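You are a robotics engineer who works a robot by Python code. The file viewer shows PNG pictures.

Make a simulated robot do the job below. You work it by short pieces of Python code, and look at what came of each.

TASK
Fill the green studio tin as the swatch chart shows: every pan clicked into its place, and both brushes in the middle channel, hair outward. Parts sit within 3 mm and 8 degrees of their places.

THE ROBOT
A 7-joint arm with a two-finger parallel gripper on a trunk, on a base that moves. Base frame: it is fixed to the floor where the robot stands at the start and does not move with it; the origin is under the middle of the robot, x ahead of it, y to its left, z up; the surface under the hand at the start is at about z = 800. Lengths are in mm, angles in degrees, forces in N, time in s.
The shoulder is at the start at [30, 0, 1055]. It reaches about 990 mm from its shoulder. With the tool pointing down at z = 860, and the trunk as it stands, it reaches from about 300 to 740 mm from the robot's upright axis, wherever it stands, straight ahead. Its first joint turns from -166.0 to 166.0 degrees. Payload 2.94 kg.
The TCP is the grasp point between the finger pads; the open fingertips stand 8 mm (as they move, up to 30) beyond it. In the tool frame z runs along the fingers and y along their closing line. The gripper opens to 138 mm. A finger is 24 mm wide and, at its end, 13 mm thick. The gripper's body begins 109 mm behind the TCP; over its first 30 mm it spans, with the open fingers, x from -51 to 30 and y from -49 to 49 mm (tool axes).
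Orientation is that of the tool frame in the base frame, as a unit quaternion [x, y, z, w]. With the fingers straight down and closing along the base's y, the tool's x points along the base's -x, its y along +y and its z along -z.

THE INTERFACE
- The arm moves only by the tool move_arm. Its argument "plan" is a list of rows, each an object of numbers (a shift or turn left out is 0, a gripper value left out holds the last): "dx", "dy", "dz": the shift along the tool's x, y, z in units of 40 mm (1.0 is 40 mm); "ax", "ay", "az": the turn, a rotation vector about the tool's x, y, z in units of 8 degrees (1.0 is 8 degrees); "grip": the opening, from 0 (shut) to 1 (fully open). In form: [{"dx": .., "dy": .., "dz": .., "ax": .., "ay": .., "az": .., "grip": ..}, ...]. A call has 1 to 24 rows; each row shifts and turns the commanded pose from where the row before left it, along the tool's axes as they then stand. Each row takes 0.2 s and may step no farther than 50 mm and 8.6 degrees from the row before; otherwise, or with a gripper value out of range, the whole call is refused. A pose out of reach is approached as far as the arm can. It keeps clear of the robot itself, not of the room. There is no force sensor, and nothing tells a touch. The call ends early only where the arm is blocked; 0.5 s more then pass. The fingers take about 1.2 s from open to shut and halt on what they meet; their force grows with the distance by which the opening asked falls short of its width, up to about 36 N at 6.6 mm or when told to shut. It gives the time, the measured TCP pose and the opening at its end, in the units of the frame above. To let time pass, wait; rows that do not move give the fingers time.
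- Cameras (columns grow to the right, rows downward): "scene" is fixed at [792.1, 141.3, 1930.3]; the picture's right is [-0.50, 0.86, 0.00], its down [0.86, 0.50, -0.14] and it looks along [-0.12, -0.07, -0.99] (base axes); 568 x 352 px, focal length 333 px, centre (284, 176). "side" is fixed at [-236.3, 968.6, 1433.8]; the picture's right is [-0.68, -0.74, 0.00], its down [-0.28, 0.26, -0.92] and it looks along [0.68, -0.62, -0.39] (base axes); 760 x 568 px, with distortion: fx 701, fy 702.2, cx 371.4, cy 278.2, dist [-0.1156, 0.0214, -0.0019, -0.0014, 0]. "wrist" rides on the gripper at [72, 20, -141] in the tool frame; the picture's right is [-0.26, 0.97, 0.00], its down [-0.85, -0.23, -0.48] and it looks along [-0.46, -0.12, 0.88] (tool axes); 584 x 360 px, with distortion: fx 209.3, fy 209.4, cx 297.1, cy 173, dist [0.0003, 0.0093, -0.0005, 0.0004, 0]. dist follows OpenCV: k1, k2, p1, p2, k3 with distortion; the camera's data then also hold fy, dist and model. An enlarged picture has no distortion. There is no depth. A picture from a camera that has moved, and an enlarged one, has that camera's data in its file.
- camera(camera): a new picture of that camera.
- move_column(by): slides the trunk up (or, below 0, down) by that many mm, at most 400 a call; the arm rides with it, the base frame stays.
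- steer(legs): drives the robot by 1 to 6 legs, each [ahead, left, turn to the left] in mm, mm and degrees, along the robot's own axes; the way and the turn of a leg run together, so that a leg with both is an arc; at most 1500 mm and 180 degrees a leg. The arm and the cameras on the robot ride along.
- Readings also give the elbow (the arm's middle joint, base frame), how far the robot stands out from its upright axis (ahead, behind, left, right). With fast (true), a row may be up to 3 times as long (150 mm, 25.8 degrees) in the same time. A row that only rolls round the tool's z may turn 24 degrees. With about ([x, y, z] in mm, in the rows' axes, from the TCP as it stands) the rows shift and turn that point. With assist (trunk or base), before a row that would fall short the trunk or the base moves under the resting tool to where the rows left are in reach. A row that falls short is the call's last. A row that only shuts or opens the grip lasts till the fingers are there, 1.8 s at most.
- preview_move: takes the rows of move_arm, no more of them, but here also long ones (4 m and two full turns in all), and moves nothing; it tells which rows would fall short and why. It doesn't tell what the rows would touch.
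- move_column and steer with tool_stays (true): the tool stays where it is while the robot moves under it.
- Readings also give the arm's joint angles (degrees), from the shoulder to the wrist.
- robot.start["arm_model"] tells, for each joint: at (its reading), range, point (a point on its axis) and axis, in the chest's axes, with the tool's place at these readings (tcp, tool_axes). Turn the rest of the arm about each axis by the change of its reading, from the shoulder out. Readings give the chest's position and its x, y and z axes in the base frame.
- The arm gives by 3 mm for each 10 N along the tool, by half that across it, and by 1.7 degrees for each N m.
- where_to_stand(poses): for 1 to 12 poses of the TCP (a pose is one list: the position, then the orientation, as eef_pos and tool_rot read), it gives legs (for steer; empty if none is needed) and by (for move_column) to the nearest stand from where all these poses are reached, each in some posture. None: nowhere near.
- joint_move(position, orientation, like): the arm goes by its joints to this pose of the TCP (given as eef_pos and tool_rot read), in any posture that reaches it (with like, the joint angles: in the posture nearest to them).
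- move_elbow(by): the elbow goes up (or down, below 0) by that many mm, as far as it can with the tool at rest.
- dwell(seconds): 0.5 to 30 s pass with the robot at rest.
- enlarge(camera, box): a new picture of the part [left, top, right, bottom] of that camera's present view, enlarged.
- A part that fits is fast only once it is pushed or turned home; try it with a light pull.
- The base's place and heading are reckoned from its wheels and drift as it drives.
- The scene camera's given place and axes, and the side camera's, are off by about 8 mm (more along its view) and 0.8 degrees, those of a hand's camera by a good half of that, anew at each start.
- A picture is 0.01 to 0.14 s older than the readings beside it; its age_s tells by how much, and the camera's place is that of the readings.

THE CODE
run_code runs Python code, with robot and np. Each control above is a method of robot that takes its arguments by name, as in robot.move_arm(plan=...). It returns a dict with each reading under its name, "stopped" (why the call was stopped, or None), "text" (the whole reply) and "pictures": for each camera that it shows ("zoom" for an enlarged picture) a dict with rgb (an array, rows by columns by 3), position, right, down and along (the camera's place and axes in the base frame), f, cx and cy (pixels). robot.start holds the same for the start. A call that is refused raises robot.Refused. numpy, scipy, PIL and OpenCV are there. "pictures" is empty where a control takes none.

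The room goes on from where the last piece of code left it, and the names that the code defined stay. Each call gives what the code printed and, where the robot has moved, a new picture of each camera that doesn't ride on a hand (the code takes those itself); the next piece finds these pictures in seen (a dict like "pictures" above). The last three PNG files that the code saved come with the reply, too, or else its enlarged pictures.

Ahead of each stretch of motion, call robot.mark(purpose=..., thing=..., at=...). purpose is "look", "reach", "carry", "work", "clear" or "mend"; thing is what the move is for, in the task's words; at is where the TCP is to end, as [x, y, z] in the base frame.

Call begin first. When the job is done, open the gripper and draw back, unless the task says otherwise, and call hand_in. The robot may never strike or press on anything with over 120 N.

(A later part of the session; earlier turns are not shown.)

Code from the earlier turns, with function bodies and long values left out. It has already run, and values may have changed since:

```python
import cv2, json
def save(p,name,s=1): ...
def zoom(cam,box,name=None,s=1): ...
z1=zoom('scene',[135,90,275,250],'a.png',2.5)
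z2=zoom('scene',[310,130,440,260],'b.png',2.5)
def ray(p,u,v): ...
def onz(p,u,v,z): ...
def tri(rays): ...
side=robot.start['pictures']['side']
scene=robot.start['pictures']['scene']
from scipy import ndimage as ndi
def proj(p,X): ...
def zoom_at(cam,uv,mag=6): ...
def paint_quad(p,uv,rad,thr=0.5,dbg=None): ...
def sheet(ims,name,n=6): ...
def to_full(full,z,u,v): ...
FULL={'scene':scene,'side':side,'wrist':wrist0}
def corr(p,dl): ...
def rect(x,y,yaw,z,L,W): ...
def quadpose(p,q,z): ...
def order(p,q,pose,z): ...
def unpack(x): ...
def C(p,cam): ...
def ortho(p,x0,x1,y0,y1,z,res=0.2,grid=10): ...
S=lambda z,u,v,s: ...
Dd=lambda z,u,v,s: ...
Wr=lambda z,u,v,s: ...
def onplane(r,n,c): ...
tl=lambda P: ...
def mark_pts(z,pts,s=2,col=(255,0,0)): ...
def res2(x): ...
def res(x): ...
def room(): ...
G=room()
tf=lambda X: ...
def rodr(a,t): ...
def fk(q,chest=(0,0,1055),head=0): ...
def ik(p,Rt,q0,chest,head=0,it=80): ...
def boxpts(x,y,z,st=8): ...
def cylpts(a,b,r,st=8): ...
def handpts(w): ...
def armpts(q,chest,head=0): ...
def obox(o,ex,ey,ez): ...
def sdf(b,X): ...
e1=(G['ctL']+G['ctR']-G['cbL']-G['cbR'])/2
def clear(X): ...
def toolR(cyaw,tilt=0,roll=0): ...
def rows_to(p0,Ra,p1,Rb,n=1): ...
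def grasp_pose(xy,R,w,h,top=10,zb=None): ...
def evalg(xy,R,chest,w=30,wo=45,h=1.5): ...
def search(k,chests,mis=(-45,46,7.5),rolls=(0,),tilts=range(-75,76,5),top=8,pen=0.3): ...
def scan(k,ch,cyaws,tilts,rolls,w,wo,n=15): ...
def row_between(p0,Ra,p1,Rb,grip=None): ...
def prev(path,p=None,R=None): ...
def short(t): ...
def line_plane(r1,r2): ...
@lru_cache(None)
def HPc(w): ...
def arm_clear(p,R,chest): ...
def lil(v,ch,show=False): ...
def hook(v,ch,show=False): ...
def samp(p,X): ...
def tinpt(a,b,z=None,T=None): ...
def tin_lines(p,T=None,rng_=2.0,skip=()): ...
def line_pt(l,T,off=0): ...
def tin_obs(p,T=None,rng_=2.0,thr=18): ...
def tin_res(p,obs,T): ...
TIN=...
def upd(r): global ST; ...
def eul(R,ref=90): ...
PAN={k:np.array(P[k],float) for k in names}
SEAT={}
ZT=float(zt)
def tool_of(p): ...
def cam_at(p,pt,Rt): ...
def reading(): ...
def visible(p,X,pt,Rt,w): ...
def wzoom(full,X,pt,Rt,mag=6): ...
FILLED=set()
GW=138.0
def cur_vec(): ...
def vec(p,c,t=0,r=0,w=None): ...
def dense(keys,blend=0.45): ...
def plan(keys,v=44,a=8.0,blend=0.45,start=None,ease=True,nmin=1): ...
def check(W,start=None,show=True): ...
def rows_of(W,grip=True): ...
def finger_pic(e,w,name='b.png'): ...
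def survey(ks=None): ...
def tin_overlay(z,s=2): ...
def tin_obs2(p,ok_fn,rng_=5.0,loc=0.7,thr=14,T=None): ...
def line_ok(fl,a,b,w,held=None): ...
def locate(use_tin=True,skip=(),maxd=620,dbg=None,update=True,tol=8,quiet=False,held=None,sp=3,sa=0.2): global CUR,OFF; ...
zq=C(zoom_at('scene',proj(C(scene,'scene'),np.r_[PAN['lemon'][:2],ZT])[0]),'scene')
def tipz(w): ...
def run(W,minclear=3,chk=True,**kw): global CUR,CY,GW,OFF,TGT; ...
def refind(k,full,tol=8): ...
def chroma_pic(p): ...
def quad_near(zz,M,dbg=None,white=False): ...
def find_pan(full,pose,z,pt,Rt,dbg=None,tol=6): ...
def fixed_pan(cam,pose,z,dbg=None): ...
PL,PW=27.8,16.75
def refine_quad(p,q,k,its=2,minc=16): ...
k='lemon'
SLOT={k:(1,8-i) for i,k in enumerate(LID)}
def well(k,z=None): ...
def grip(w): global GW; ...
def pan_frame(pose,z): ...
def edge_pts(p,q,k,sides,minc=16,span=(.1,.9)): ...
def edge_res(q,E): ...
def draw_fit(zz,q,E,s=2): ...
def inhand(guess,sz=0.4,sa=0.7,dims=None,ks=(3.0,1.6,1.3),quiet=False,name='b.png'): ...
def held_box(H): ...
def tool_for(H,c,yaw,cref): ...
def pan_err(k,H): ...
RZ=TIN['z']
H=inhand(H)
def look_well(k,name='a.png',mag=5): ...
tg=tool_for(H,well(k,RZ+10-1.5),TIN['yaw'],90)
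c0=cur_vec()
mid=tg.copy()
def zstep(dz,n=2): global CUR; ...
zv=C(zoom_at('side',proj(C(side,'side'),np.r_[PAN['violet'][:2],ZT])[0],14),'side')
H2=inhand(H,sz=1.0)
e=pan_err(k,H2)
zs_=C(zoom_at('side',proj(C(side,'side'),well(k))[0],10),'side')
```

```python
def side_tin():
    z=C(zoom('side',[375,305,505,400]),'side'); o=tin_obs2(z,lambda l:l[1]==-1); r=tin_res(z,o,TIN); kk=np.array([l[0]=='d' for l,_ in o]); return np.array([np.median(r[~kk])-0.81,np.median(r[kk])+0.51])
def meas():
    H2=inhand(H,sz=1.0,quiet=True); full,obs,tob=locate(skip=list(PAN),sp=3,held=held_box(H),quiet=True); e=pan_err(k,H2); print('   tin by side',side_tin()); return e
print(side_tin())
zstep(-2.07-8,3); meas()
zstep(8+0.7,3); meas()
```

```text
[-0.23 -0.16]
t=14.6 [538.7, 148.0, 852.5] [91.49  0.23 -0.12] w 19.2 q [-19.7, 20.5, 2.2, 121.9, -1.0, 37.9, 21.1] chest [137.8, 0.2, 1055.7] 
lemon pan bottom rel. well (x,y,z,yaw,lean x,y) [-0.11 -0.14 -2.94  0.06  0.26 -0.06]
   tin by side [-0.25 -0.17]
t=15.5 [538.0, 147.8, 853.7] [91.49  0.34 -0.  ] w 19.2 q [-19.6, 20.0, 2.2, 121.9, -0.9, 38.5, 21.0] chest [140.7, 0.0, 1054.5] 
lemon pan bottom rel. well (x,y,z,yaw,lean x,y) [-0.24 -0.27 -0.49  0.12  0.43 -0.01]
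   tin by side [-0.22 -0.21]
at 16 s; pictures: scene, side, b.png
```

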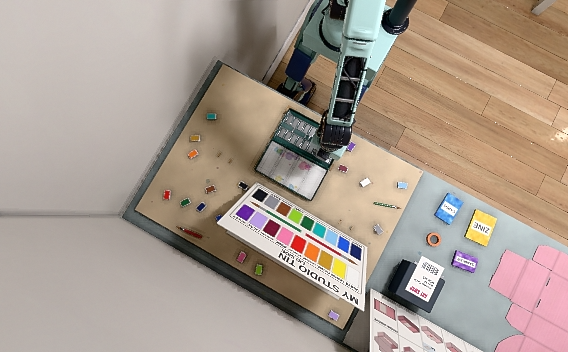

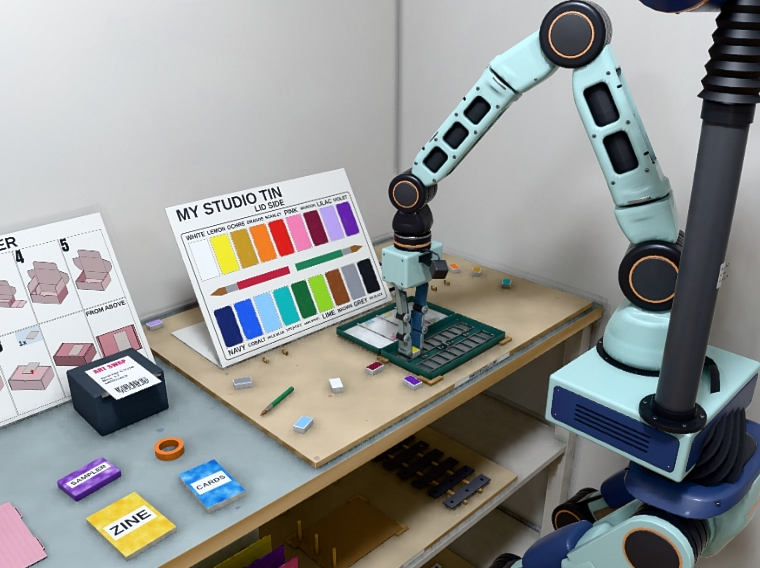

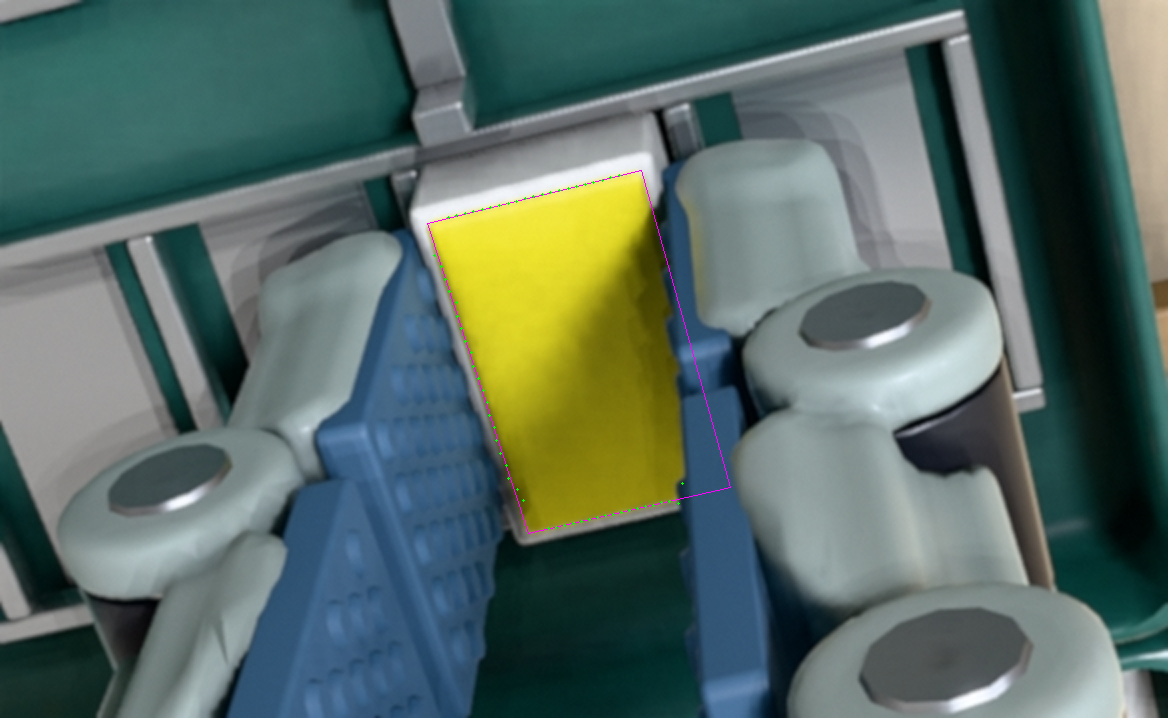

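```python
full,obs,tob=locate(skip=list(PAN),sp=3,held=held_box(H))
rows_=[]
for j in range(0,9):
    X=tinpt(-TIN['row'],(j-4)*TIN['pitch']); z=wzoom(full,X,*CUR); o=np.arange(-13,13,.05)
    A,B=np.meshgrid(-TIN['row']+np.linspace(-6,6,13),(j-4)*TIN['pitch']+o,indexing='ij'); v,ok=samp(z,tinpt(A,B).reshape(-1,3))
    pr=np.median(v[:,0].reshape(A.shape),0); g=np.gradient(ndi.gaussian_filter1d(pr,3)); c=len(o)//2
    lo=c
    while pr[lo]>0.55*pr[c] and lo>0: lo-=1
    hi=c
    while pr[hi]>0.55*pr[c] and hi<len(o)-1: hi+=1
    tn=(X[1]-z['position'][1])/(z['position'][2]-RZ); rows_.append((tn,o[lo],o[hi])); print(j,np.round([tn,o[lo],o[hi],(o[lo]+o[hi])/2,o[hi]-o[lo]],2))
r_=np.array(rows_); print('depth',np.polyfit(r_[:,0],r_[:,1],1),np.polyfit(r_[3:,0],r_[3:,2],1))
z=wzoom(full,tinpt(-20,-20),*CUR); save(z,'a.png',2.4)
z=wzoom(full,tinpt(20,-70),*CUR); save(z,'c.png',2.4)
```

```text
located [538.51 148.06 853.57] [91.35  0.66 -0.09] shift [ 0.02  0.01 -0.1  -0.04  0.04  0.  ] sd [0.11 0.1  0.31 0.11 0.13 0.04] vs reading [ 0.8  -1.24 -3.28] [] tin [40] rms 0.26
0 [-0.98 -4.25 12.35  4.05 16.6 ]
1 [-0.86 -4.6   9.45  2.43 14.05]
2 [-0.74 -4.9   9.15  2.13 14.05]
3 [-0.62 -5.2   8.8   1.8  14.  ]
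4 [-0.5  -5.55  8.45  1.45 14.  ]
5 [-0.38 -5.9   8.1   1.1  14.  ]
6 [-0.26 -6.2   7.8   0.8  14.  ]
7 [-0.14 -6.5   7.45  0.48 13.95]
8 [-0.02 -6.85  7.05  0.1  13.9 ]
depth [-2.7 -6.9] [-2.88  7.02]
at 16 s; pictures: a.png, c.png
```

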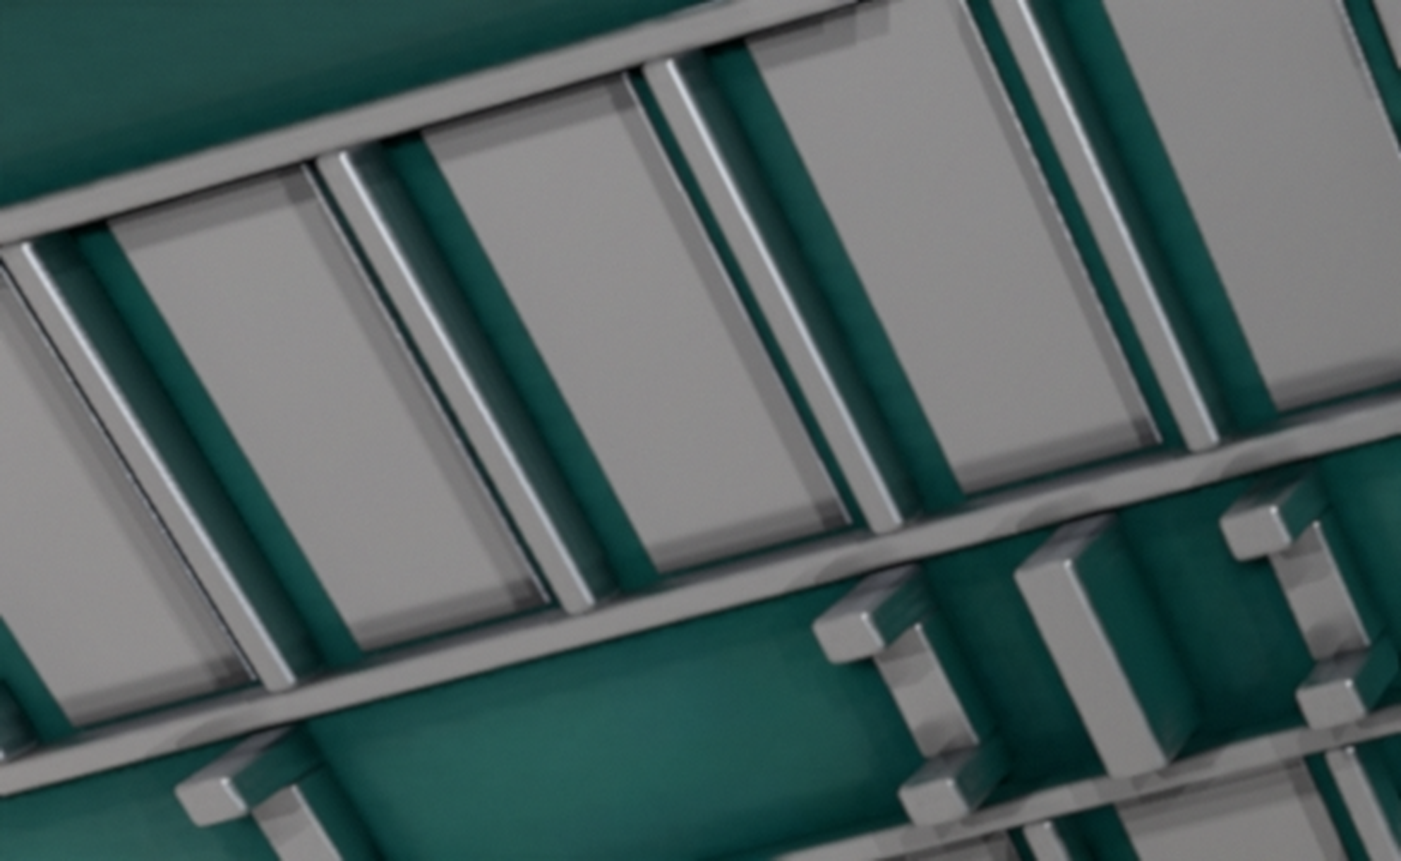

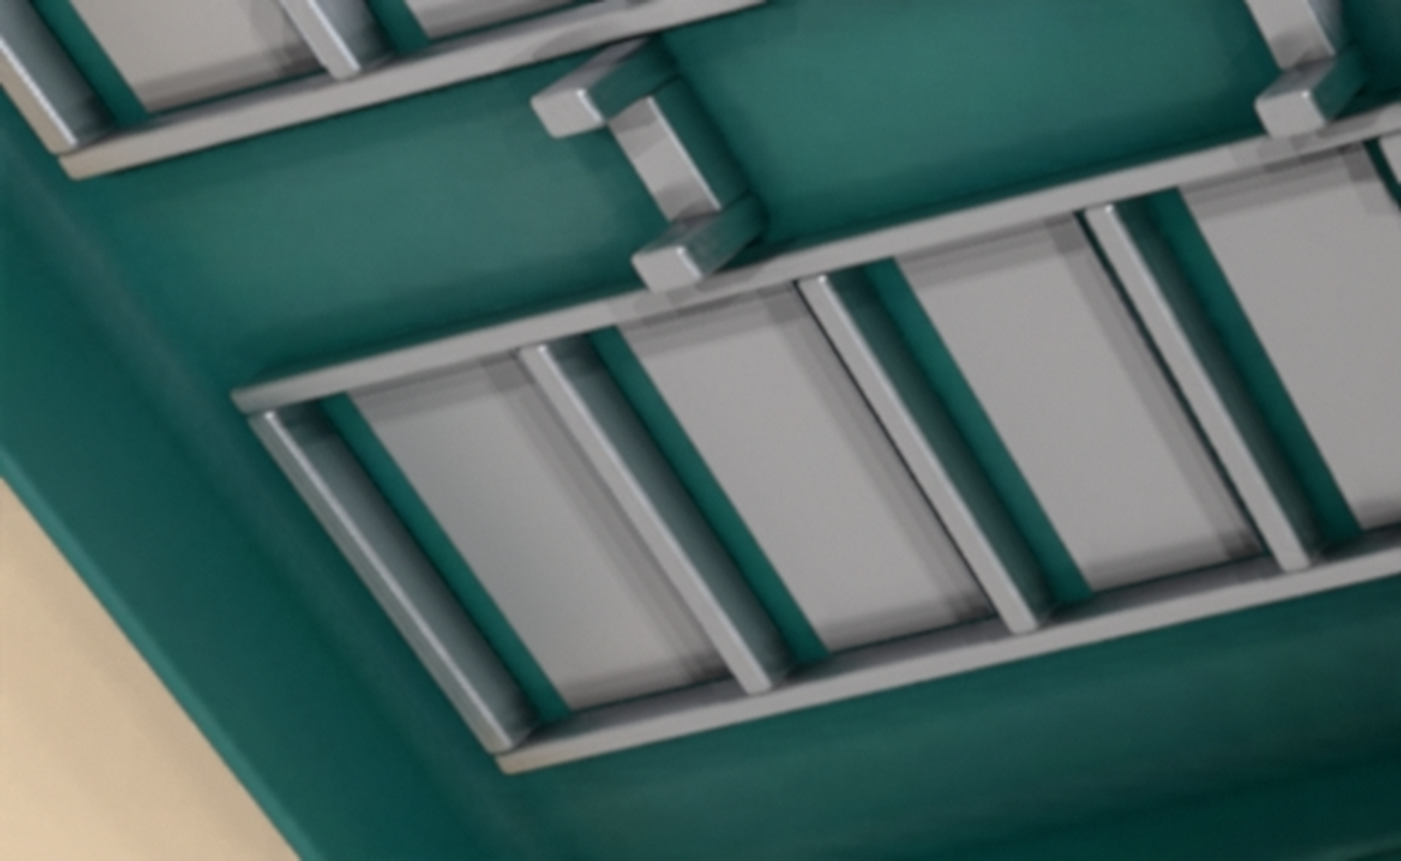

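```python
zstep(-2.3-7,3); e=meas()
zstep(5.0,2); e=meas()
for i in range(7):
    zstep(0.7,1); e=meas()
    if e[2]>-2.0: break
```

```text
t=16.3 [538.1, 148.4, 852.6] [91.49  0.34 -0.23] w 19.2 q [-19.7, 20.6, 2.2, 121.8, -1.0, 38.0, 21.1] chest [139.1, 1.3, 1054.7] 
lemon pan bottom rel. well (x,y,z,yaw,lean x,y) [ 0.02 -0.18 -2.84  0.04  0.41  0.07]
   tin by side [-0.21 -0.21]
t=16.9 [538.4, 148.5, 852.8] [91.49  0.23 -0.12] w 19.2 q [-19.6, 20.3, 2.2, 122.0, -1.0, 38.0, 21.1] chest [141.0, 0.2, 1053.7] 
lemon pan bottom rel. well (x,y,z,yaw,lean x,y) [ 0.39 -0.04 -2.68  0.11  0.34  0.03]
   tin by side [-0.21 -0.21]
t=17.3 [538.3, 148.5, 852.9] [91.6   0.23 -0.12] w 19.2 q [-19.7, 20.2, 2.2, 122.1, -1.0, 37.9, 21.2] chest [141.2, 0.1, 1053.8] 
lemon pan bottom rel. well (x,y,z,yaw,lean x,y) [ 0.36 -0.06 -2.66  0.18  0.24 -0.02]
   tin by side [-0.2  -0.21]
t=17.6 [538.1, 148.7, 852.9] [91.6   0.23 -0.  ] w 19.2 q [-19.8, 20.2, 2.2, 122.0, -1.1, 38.0, 21.3] chest [141.1, -0.0, 1053.8] 
lemon pan bottom rel. well (x,y,z,yaw,lean x,y) [ 0.14  0.06 -2.55  0.11  0.25  0.04]
   tin by side [-0.19 -0.22]
t=18.0 [537.9, 148.4, 853.7] [91.6   0.34 -0.  ] w 19.2 q [-19.8, 20.3, 2.2, 122.0, -1.1, 38.1, 21.4] chest [141.2, 0.1, 1053.8] 
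lemon pan bottom rel. well (x,y,z,yaw,lean x,y) [-0.02  0.45 -2.43  0.03  0.3   0.12]
   tin by side [-0.21 -0.2 ]
t=18.3 [537.8, 148.4, 853.8] [91.49  0.34 -0.  ] w 19.2 q [-19.7, 20.2, 2.2, 121.9, -1.0, 38.2, 21.2] chest [141.3, 0.2, 1053.8] 
lemon pan bottom rel. well (x,y,z,yaw,lean x,y) [-0.06  0.44 -2.47  0.25  0.42  0.04]
   tin by side [-0.21 -0.19]
t=18.6 [537.7, 148.4, 853.8] [91.49  0.34 -0.  ] w 19.2 q [-19.7, 20.3, 2.2, 121.9, -1.0, 38.2, 21.2] chest [141.3, 0.2, 1053.8] 
lemon pan bottom rel. well (x,y,z,yaw,lean x,y) [-0.22  0.42 -2.39  0.13  0.44  0.08]
   tin by side [-0.21 -0.19]
t=19.0 [538.2, 149.2, 852.8] [91.49  0.46 -0.01] w 19.2 q [-19.7, 20.3, 2.2, 121.7, -1.0, 38.5, 21.2] chest [141.3, 0.2, 1053.9] 
lemon pan bottom rel. well (x,y,z,yaw,lean x,y) [ 0.34  0.45 -1.58  0.19  0.57  0.12]
   tin by side [-0.21 -0.17]
at 19 s; pictures: scene, side, b.png
```

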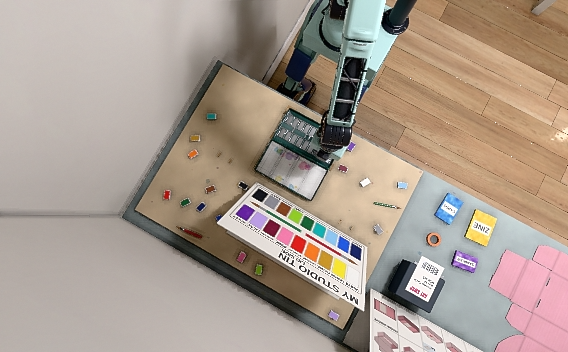

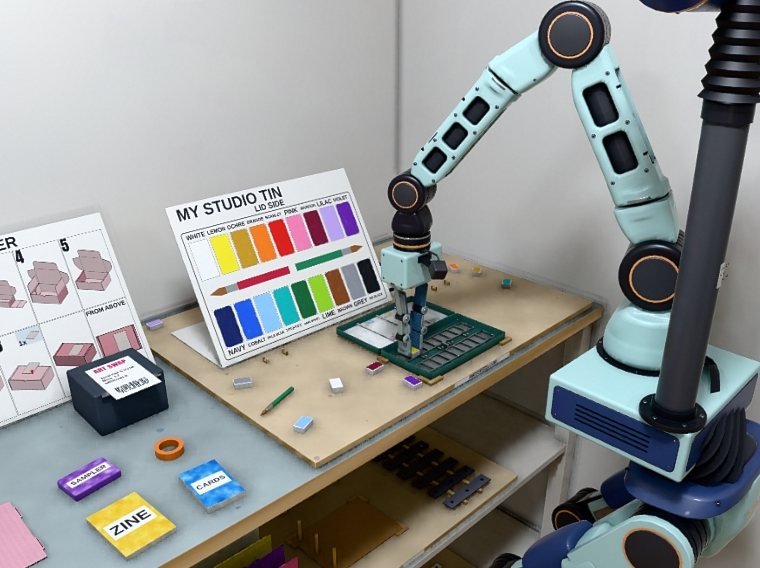

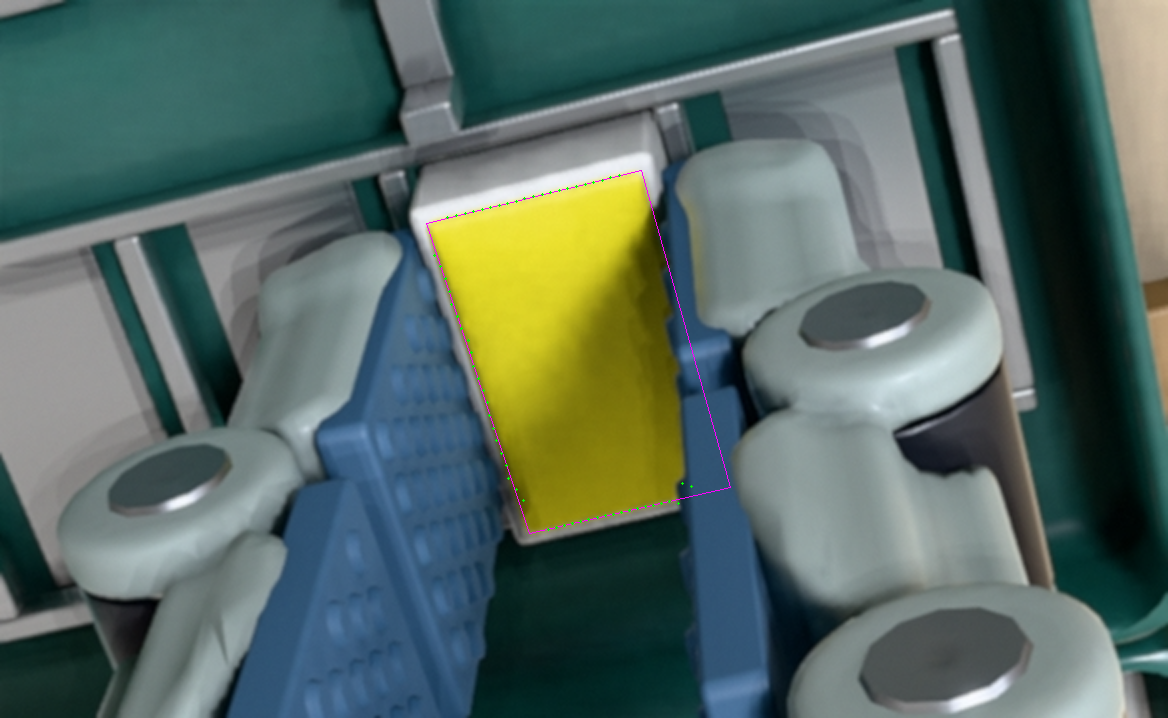

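```python
def seat_meas(k,full,z0=None,dims=None):
    z0=RZ+7.5 if z0 is None else z0
    pose=np.r_[well(k)[:2],TIN['yaw']]; f=find_pan(full,pose,z0,*CUR,tol=4)
    if f is None: print(k,'not found in well'); return None
    qp=np.array(quadpose(*f,z0)); d=qp[:3]-pose; out=d
    s_=fixed_pan('side',pose,z0); t=''
    if s_ is not None:
        X,er=tri([ray(f[0],*proj(f[0],np.r_[qp[:2],z0])[0]),ray(s_[1],*proj(s_[1],np.r_[s_[0][:2],z0])[0])]); t='with side: %s %s'%(X-well(k),er)
    print(k,'in well',d,'size',qp[3:],t); return d
TIN['x']-=0.21; TIN['y']-=0.19
robot.mark(purpose='clear',thing='lemon pan',at=list(well('lemon',862)))
grip(27); zstep(9,2)
full,obs,tob=locate(skip=list(PAN),sp=3,held=held_box(H)); seat_meas(k,full); look_well(k)
```

```text
t=19.8 [538.0, 149.6, 853.8] [91.49  0.11 -0.12] w 26.9 q [-19.8, 20.1, 2.2, 121.9, -1.0, 38.2, 21.3] chest [141.3, 0.2, 1053.9] 
t=20.5 [536.7, 149.1, 864.4] [91.49  0.11 -0.12] w 26.9 q [-19.6, 18.8, 2.3, 121.9, -0.9, 39.4, 21.0] chest [141.3, 0.2, 1053.9] 
located [538.32 147.8  862.01] [91.33  0.4  -0.19] shift [-1.    1.51 -0.39  0.03  0.02 -0.06] sd [0.13 0.11 0.32 0.11 0.13 0.04] vs reading [ 0.01 -0.59 -2.84] [] tin [40] rms 0.33
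lemon in well [0.57 0.33 0.2 ] size [27.82 16.69]
at 21 s; pictures: scene, side, a.png, c.png
```

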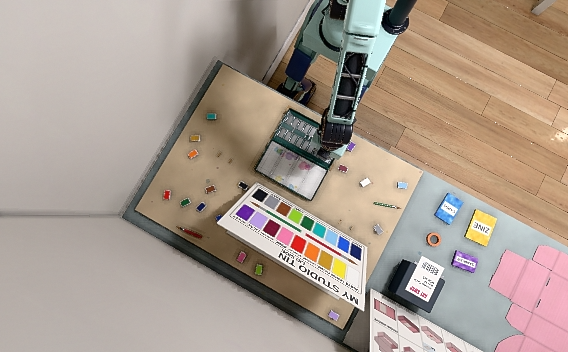

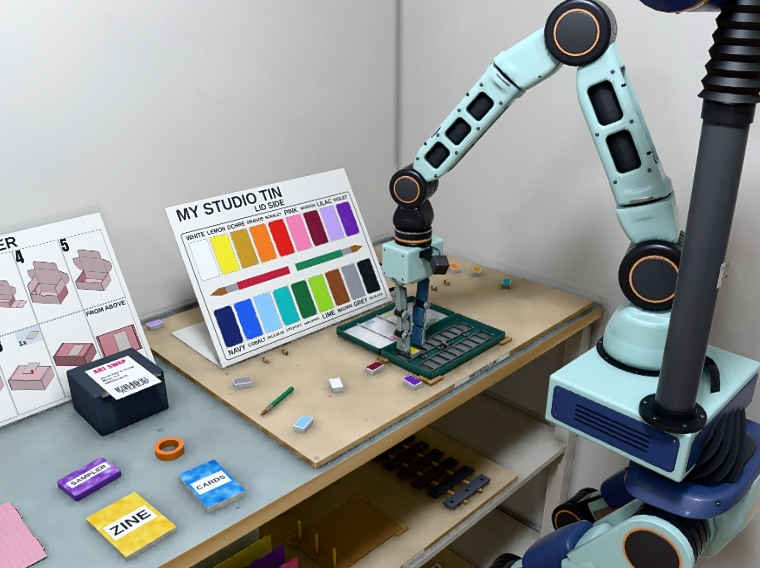

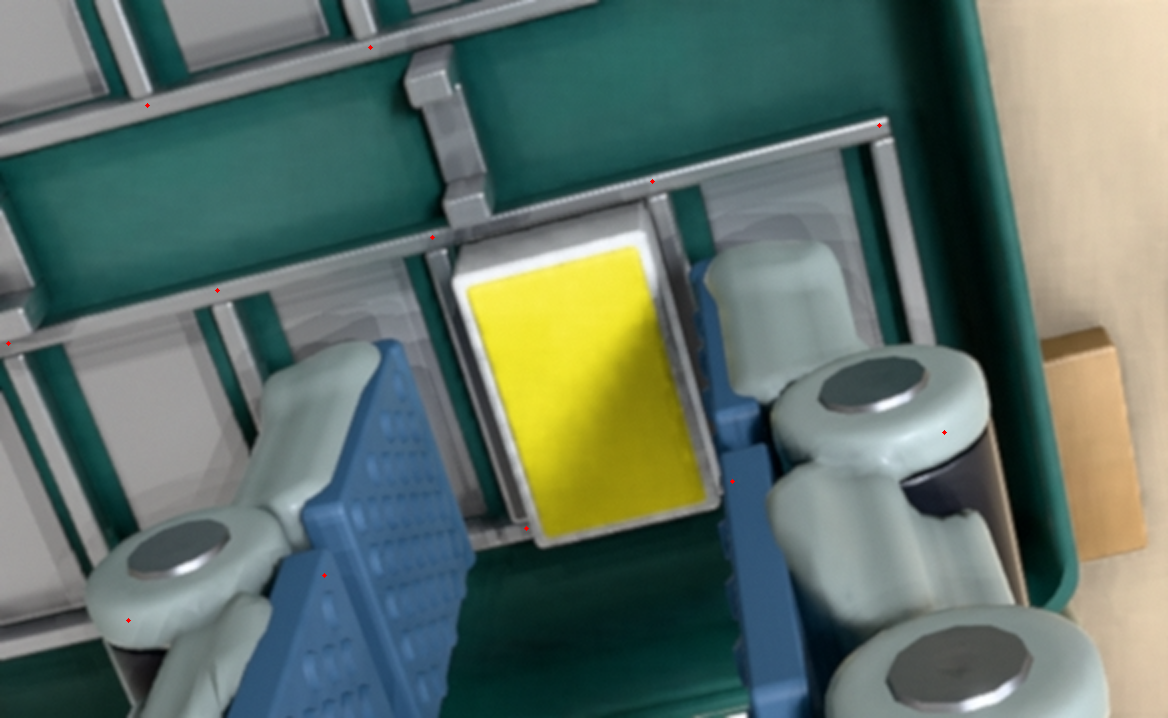

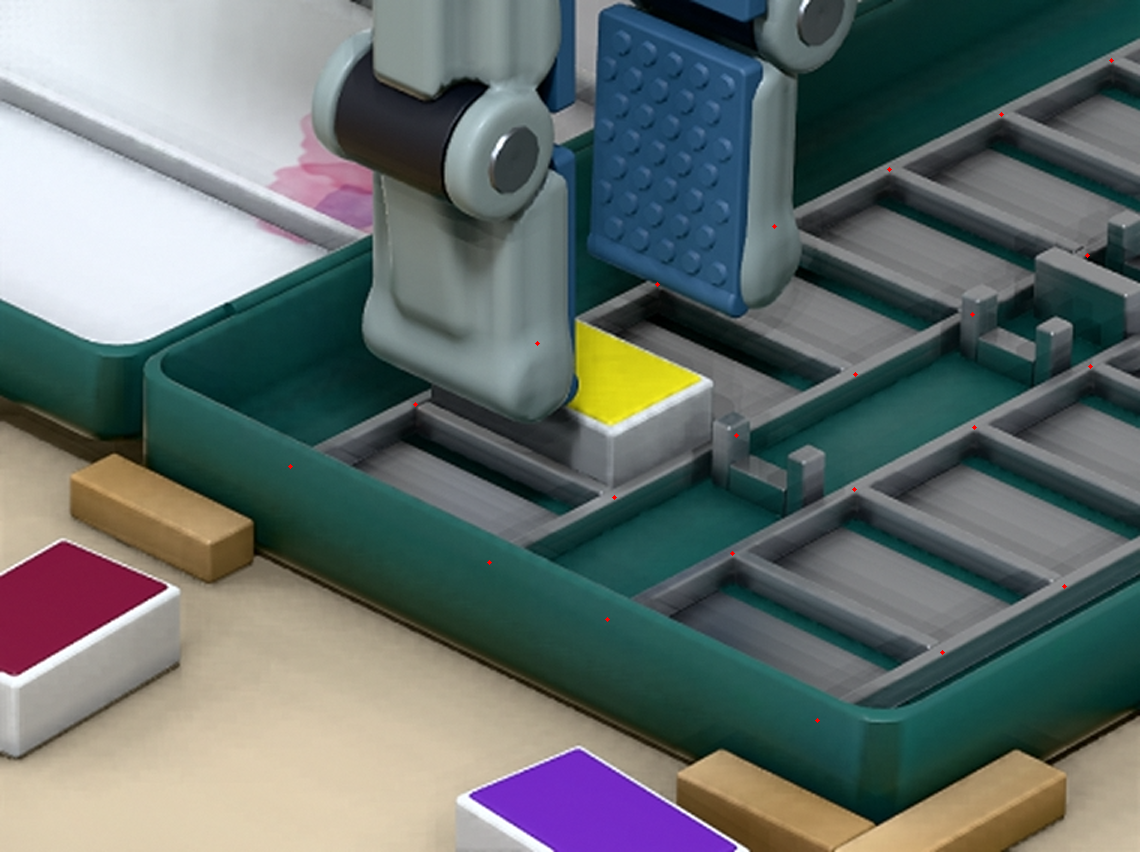

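```python
robot.mark(purpose='work',thing='lemon pan (click it in)',at=list(well('lemon',853)))
grip(0); zstep(-8.4-12,4); full,obs,tob=locate(skip=list(PAN),sp=3,held=held_box(H))
zs_=C(zoom_at('side',proj(C(side,'side'),well(k))[0],10),'side'); save(tin_overlay(zs_,1.5),'b.png')
robot.mark(purpose='clear',thing='lemon pan',at=list(well('lemon',875)))
d=CUR[1].T@[0,0,1]/40; rw=lambda s_,**kw:dict(dx=float(d[0]*s_),dy=float(d[1]*s_),dz=float(d[2]*s_),**kw)
upd(robot.move_arm(plan=[rw(8),rw(12),rw(12,grip=38/138)])); GW=38
full,obs,tob=locate(skip=list(PAN),sp=3,held=held_box(H)); seat_meas(k,full); look_well(k)
```

```text
t=21.3 [536.8, 149.0, 864.5] [91.49  0.11 -0.12] w 0.0 q [-19.6, 18.8, 2.3, 121.8, -0.9, 39.4, 21.0] chest [141.3, 0.2, 1053.9] 
t=22.4 [536.6, 147.3, 856.3] [91.38  0.   -0.  ] w 0.0 q [-19.8, 20.1, 2.1, 122.1, -1.2, 38.0, 21.4] chest [138.0, 0.7, 1055.7] 
located [537.34 147.25 854.31] [91.31  0.22 -0.09] shift [ 0.52 -0.42  0.9  -0.06  0.04  0.01] sd [0.11 0.1  0.3  0.1  0.13 0.04] vs reading [ 0.49 -1.01 -1.94] [] tin [41] rms 0.31
t=23.6 [538.0, 150.3, 877.2] [91.38  0.11 -0.  ] w 37.9 q [-20.0, 17.4, 2.3, 121.2, -1.0, 41.6, 21.6] chest [140.6, 0.8, 1055.2] 
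located [537.73 150.04 874.92] [91.31  0.38 -0.  ] shift [ 0.35  0.26 -0.51 -0.02  0.01  0.04] sd [0.15 0.12 0.34 0.11 0.13 0.04] vs reading [ 0.96 -0.72 -2.45] [] tin [41] rms 0.25
lemon in well [ 0.19 -0.02  0.12] size [27.81 16.83]
at 24 s; pictures: scene, side, b.png, a.png, c.png
```

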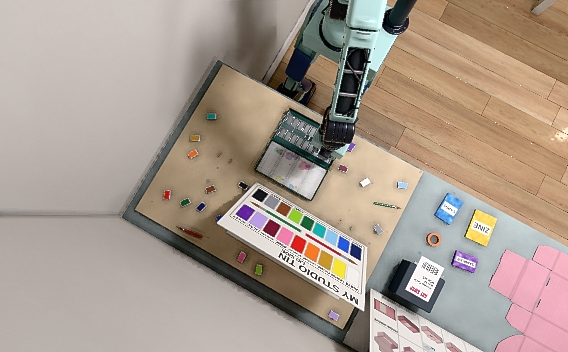

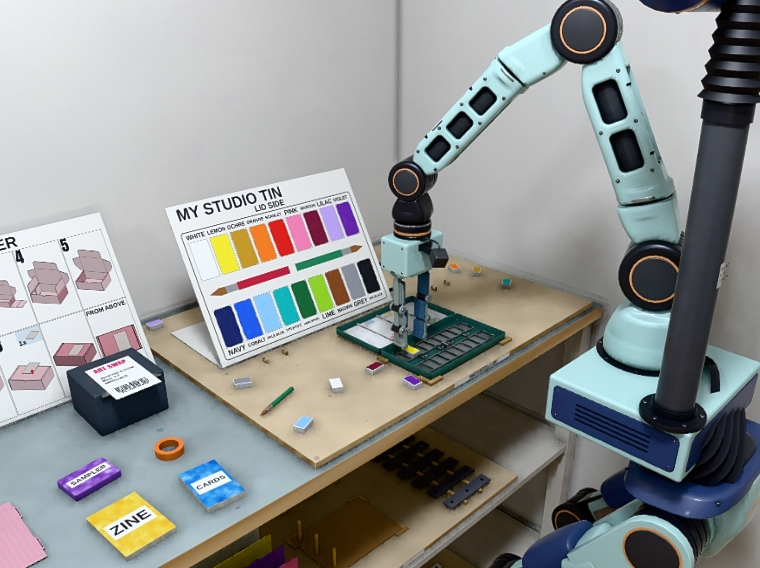

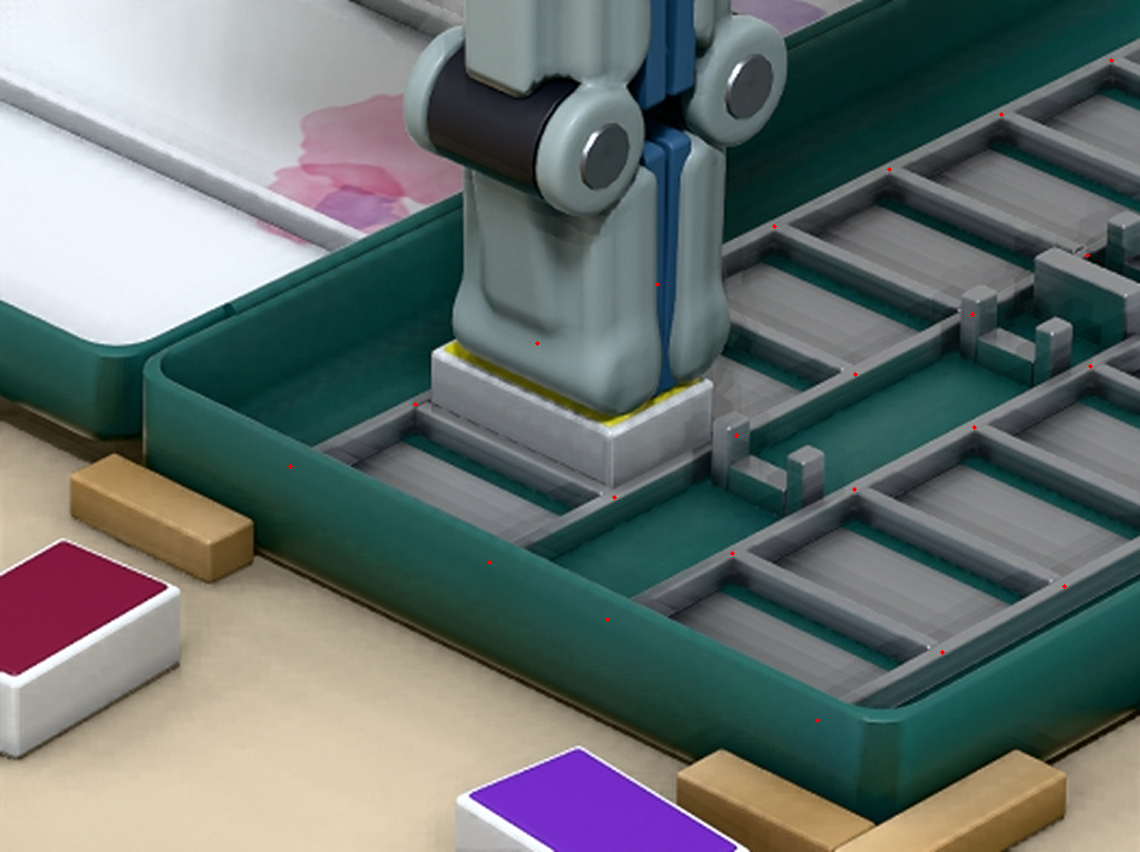

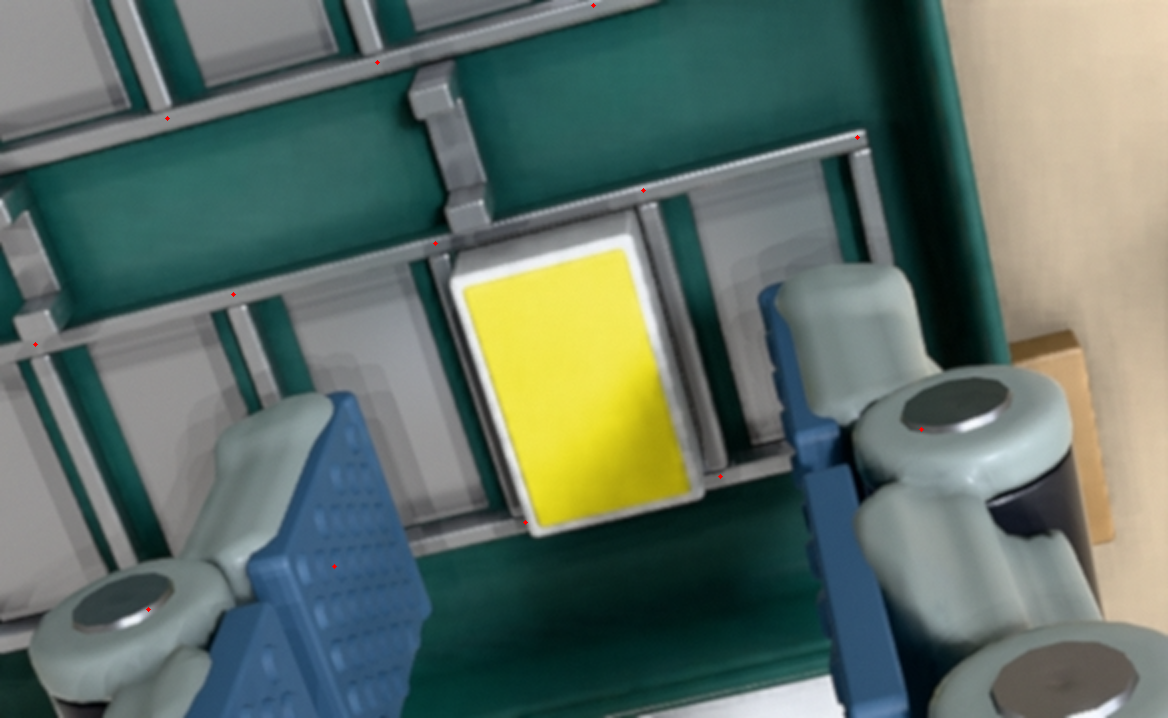

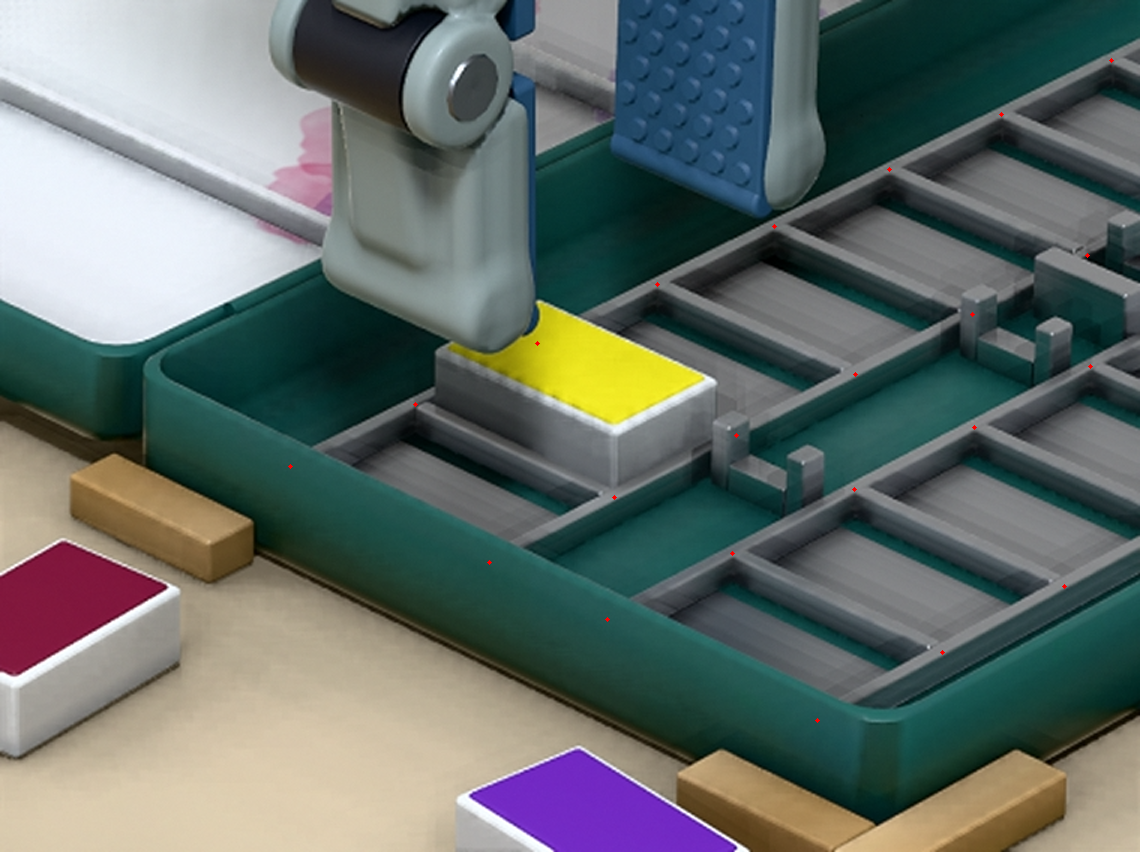

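```python
FILLED.add(SLOT['lemon']); PAN.pop('lemon'); SEAT['lemon']=(np.r_[well('lemon')[:2],TIN['yaw']],RZ+7.5)
def patch(p,c,ex,ey,half,res):
    g=np.arange(-half,half+1e-6,res); U,V=np.meshgrid(g,g); X=c+np.outer(U.ravel(),ex)+np.outer(V.ravel(),ey)
    uv=proj(p,X).astype(np.float32); return cv2.remap(p['rgb'].astype(np.float32),uv[:,0].reshape(U.shape),uv[:,1].reshape(U.shape),cv2.INTER_CUBIC,borderMode=cv2.BORDER_REPLICATE)
def feat(a,res):
    l=np.log(np.clip(a,0,255)+15); l=cv2.GaussianBlur(l,(0,0),0.5/res); m=l.mean(2,keepdims=True); f=(l-m)*2.5+m
    return (f-cv2.GaussianBlur(f,(0,0),3.5/res)).astype(np.float32)
def match(p,F,rng=5.0):
    res=F['res']; a=feat(patch(p,F['c'],F['ex'],F['ey'],F['half']+rng,res),res); r=cv2.matchTemplate(a,F['t'],cv2.TM_CCOEFF_NORMED)
    i,j=np.unravel_index(np.argmax(r),r.shape)
    if min(i,j)==0 or max(i,j)==len(r)-1: return None,0
    sub=lambda a,b,c:0.5*(a-c)/(a-2*b+c); n=(len(r)-1)/2
    return F['c']+res*((j+sub(*r[i,j-1:j+2])-n)*F['ex']+(i+sub(*r[i-1:i+2,j])-n)*F['ey']),float(r[i,j])
def mkfid(cam,c,ex,ey,half,res=0.25,p=None):
    p=p or C(zoom_at(cam,proj(C(FULL[cam],cam),c)[0]),cam); m=int(5/res)
    t=feat(patch(p,c,ex,ey,half+5,res),res)[m:-m,m:-m]; return dict(c=np.array(c,float),ex=np.array(ex,float),ey=np.array(ey,float),half=half,res=res,t=t.copy(),raw=patch(p,c,ex,ey,half,res))
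ZB=ZT-10.35; EX,EY=np.array([1.,0,0]),np.array([0,1.,0])
FID=[]
for z,uvs in ((z1,[(418,615),(725,501),(779,428),(728,812),(639,439),(755,323)]),(z2,[(536,544),(672,768),(791,689),(692,358),(1018,285),(791,201)])):
    for u,v in uvs: FID.append(mkfid('scene',onz(C(z,'scene'),u/2.5,v/2.5,ZB),EX,EY,7))
FID.append(mkfid('scene',onz(zq,64/2,106/2,ZB),EX,EY,7))
ims=[]
for F in FID:
    zs_=C(zoom_at('side',proj(C(side,'side'),F['c'])[0]),'side'); X,sc=match(zs_,F)
    if X is not None:
        Y,er=tri([(np.array(C(scene,'scene')['position']),(F['c']-C(scene,'scene')['position'])/np.linalg.norm(F['c']-C(scene,'scene')['position'])),ray(zs_,*proj(zs_,X)[0])]); print(F['c'],'%.2f'%sc,Y-F['c'],er)
    ims.append(cv2.resize(np.clip(F['raw'],0,255).astype(np.uint8),(120,120)))
# chart landmarks: corners of the swatches and print, placed by side + scene
cu=(G['cbR']-G['cbL'])/np.linalg.norm(G['cbR']-G['cbL']); cv_=e1-cu*(e1@cu); cv_/=np.linalg.norm(cv_); CF=[]
for u,v in [(405,20),(378,20),(338,20),(255,20),(168,20),(80,20),(25,20),(402,100),(360,100),(316,100),(385,130),(340,130),(402,160),(360,160),(402,235),(360,235),(316,235),(20,100),(62,100),(40,130),(20,160),(62,160),(20,235),(62,235),(30,280),(210,130),(230,280)]:
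    c=G['cbL']+u*cu+v*cv_; F=mkfid('side',c,cu,cv_,13,0.35); zs_=C(zoom_at('scene',proj(C(scene,'scene'),c)[0]),'scene'); X,sc=match(zs_,F)
    if X is None or sc<0.8: print(u,v,'no',sc); continue
    sp_=np.array(C(side,'side')['position']); Y,er=tri([(sp_,(c-sp_)/np.linalg.norm(c-sp_)),ray(zs_,*proj(zs_,X)[0])]); print((u,v),'%.2f'%sc,Y-c,er[0],end='; ')
    if er[0]<0.6: F['c']=Y; CF.append(F); ims.append(cv2.resize(np.clip(F['raw'],0,255).astype(np.uint8),(120,120)))
sheet(ims,'a.png',12)
```

```text
[ 963.99 -264.96  811.87] 0.13 [-1.34 -1.4   0.43] [2.0, 2.0]
[ 810.93 -140.5   811.87] 0.11 [ 0.13 -0.02 -0.64] [0.2, 0.2]
[ 804.96 -206.43  811.87] 0.34 [-0.64 -0.47  0.79] [0.9, 0.9]
[ 707.32 -182.98  811.87] 0.97 [-0.04 -0.14 -0.46] [0.0, 0.0]
[657.05 318.35 811.87] 0.99 [-0.05  0.06 -0.42] [0.0, 0.0]
[718.64 427.57 811.87] 0.99 [-0.03  0.13 -0.51] [0.0, 0.0]
[656.14 459.65 811.87] 0.99 [-0.05  0.15 -0.5 ] [0.0, 0.0]
[537.57 340.94 811.87] 0.68 [-0.08  0.1  -0.45] [0.0, 0.0]
[423.67 463.89 811.87] 0.49 [-0.22  0.   -0.41] [0.1, 0.1]
[443.05 346.22 811.87] 0.97 [-0.11  0.04 -0.32] [0.0, 0.0]
[ 496.53 -271.95  811.87] 0.99 [ 0.02 -0.02 -0.29] [0.1, 0.1]
(405, 20) 0.97 [-0.05  0.04  0.03] 0.0; (378, 20) 0.97 [-0.04  0.05  0.03] 0.0; (338, 20) 0.94 [-0.05  0.11  0.05] 0.0; (255, 20) 0.95 [ 0.06 -0.03 -0.03] 0.0; (168, 20) 0.96 [ 0.12 -0.05 -0.06] 0.0; (80, 20) 0.95 [ 0.19 -0.1  -0.11] 0.0; (25, 20) 0.96 [ 0.24 -0.13 -0.15] 0.0; (402, 100) 0.99 [-0.42  0.48  0.24] 0.1; (360, 100) 0.99 [-0.4   0.44  0.23] 0.1; (316, 100) 0.99 [-0.37  0.39  0.21] 0.1; (385, 130) 0.98 [-0.66  1.    0.4 ] 0.3; (340, 130) 0.97 [-0.47  0.55  0.26] 0.1; (402, 160) 0.98 [-0.57  0.6   0.28] 0.1; (360, 160) 0.99 [-0.6   0.72  0.31] 0.1; (402, 235) 0.98 [-1.    1.17  0.43] 0.2; (360, 235) 0.99 [-0.9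   1.    0.39] 0.2; (316, 235) 0.99 [-0.95  1.01  0.42] 0.2; (20, 100) 0.98 [-0.07  0.08  0.05] 0.0; (62, 100) 0.99 [-0.14  0.13  0.09] 0.0; (40, 130) 0.99 [-0.14 -0.08 -0.  ] 0.1; (20, 160) 0.99 [-0.25  0.21  0.15] 0.1; (62, 160) 0.98 [-0.25  0.27  0.17] 0.1; (20, 235) 0.98 [-0.59  0.5   0.31] 0.2; (62, 235) 0.97 [-0.67  0.51  0.31] 0.1; (30, 280) 1.00 [-0.8   0.55  0.33] 0.1; (210, 130) 0.98 [-0.31  0.33  0.18] 0.1; (230, 280) 0.99 [-1.02  0.96  0.41] 0.2;
at 24 s; pictures: a.png
```

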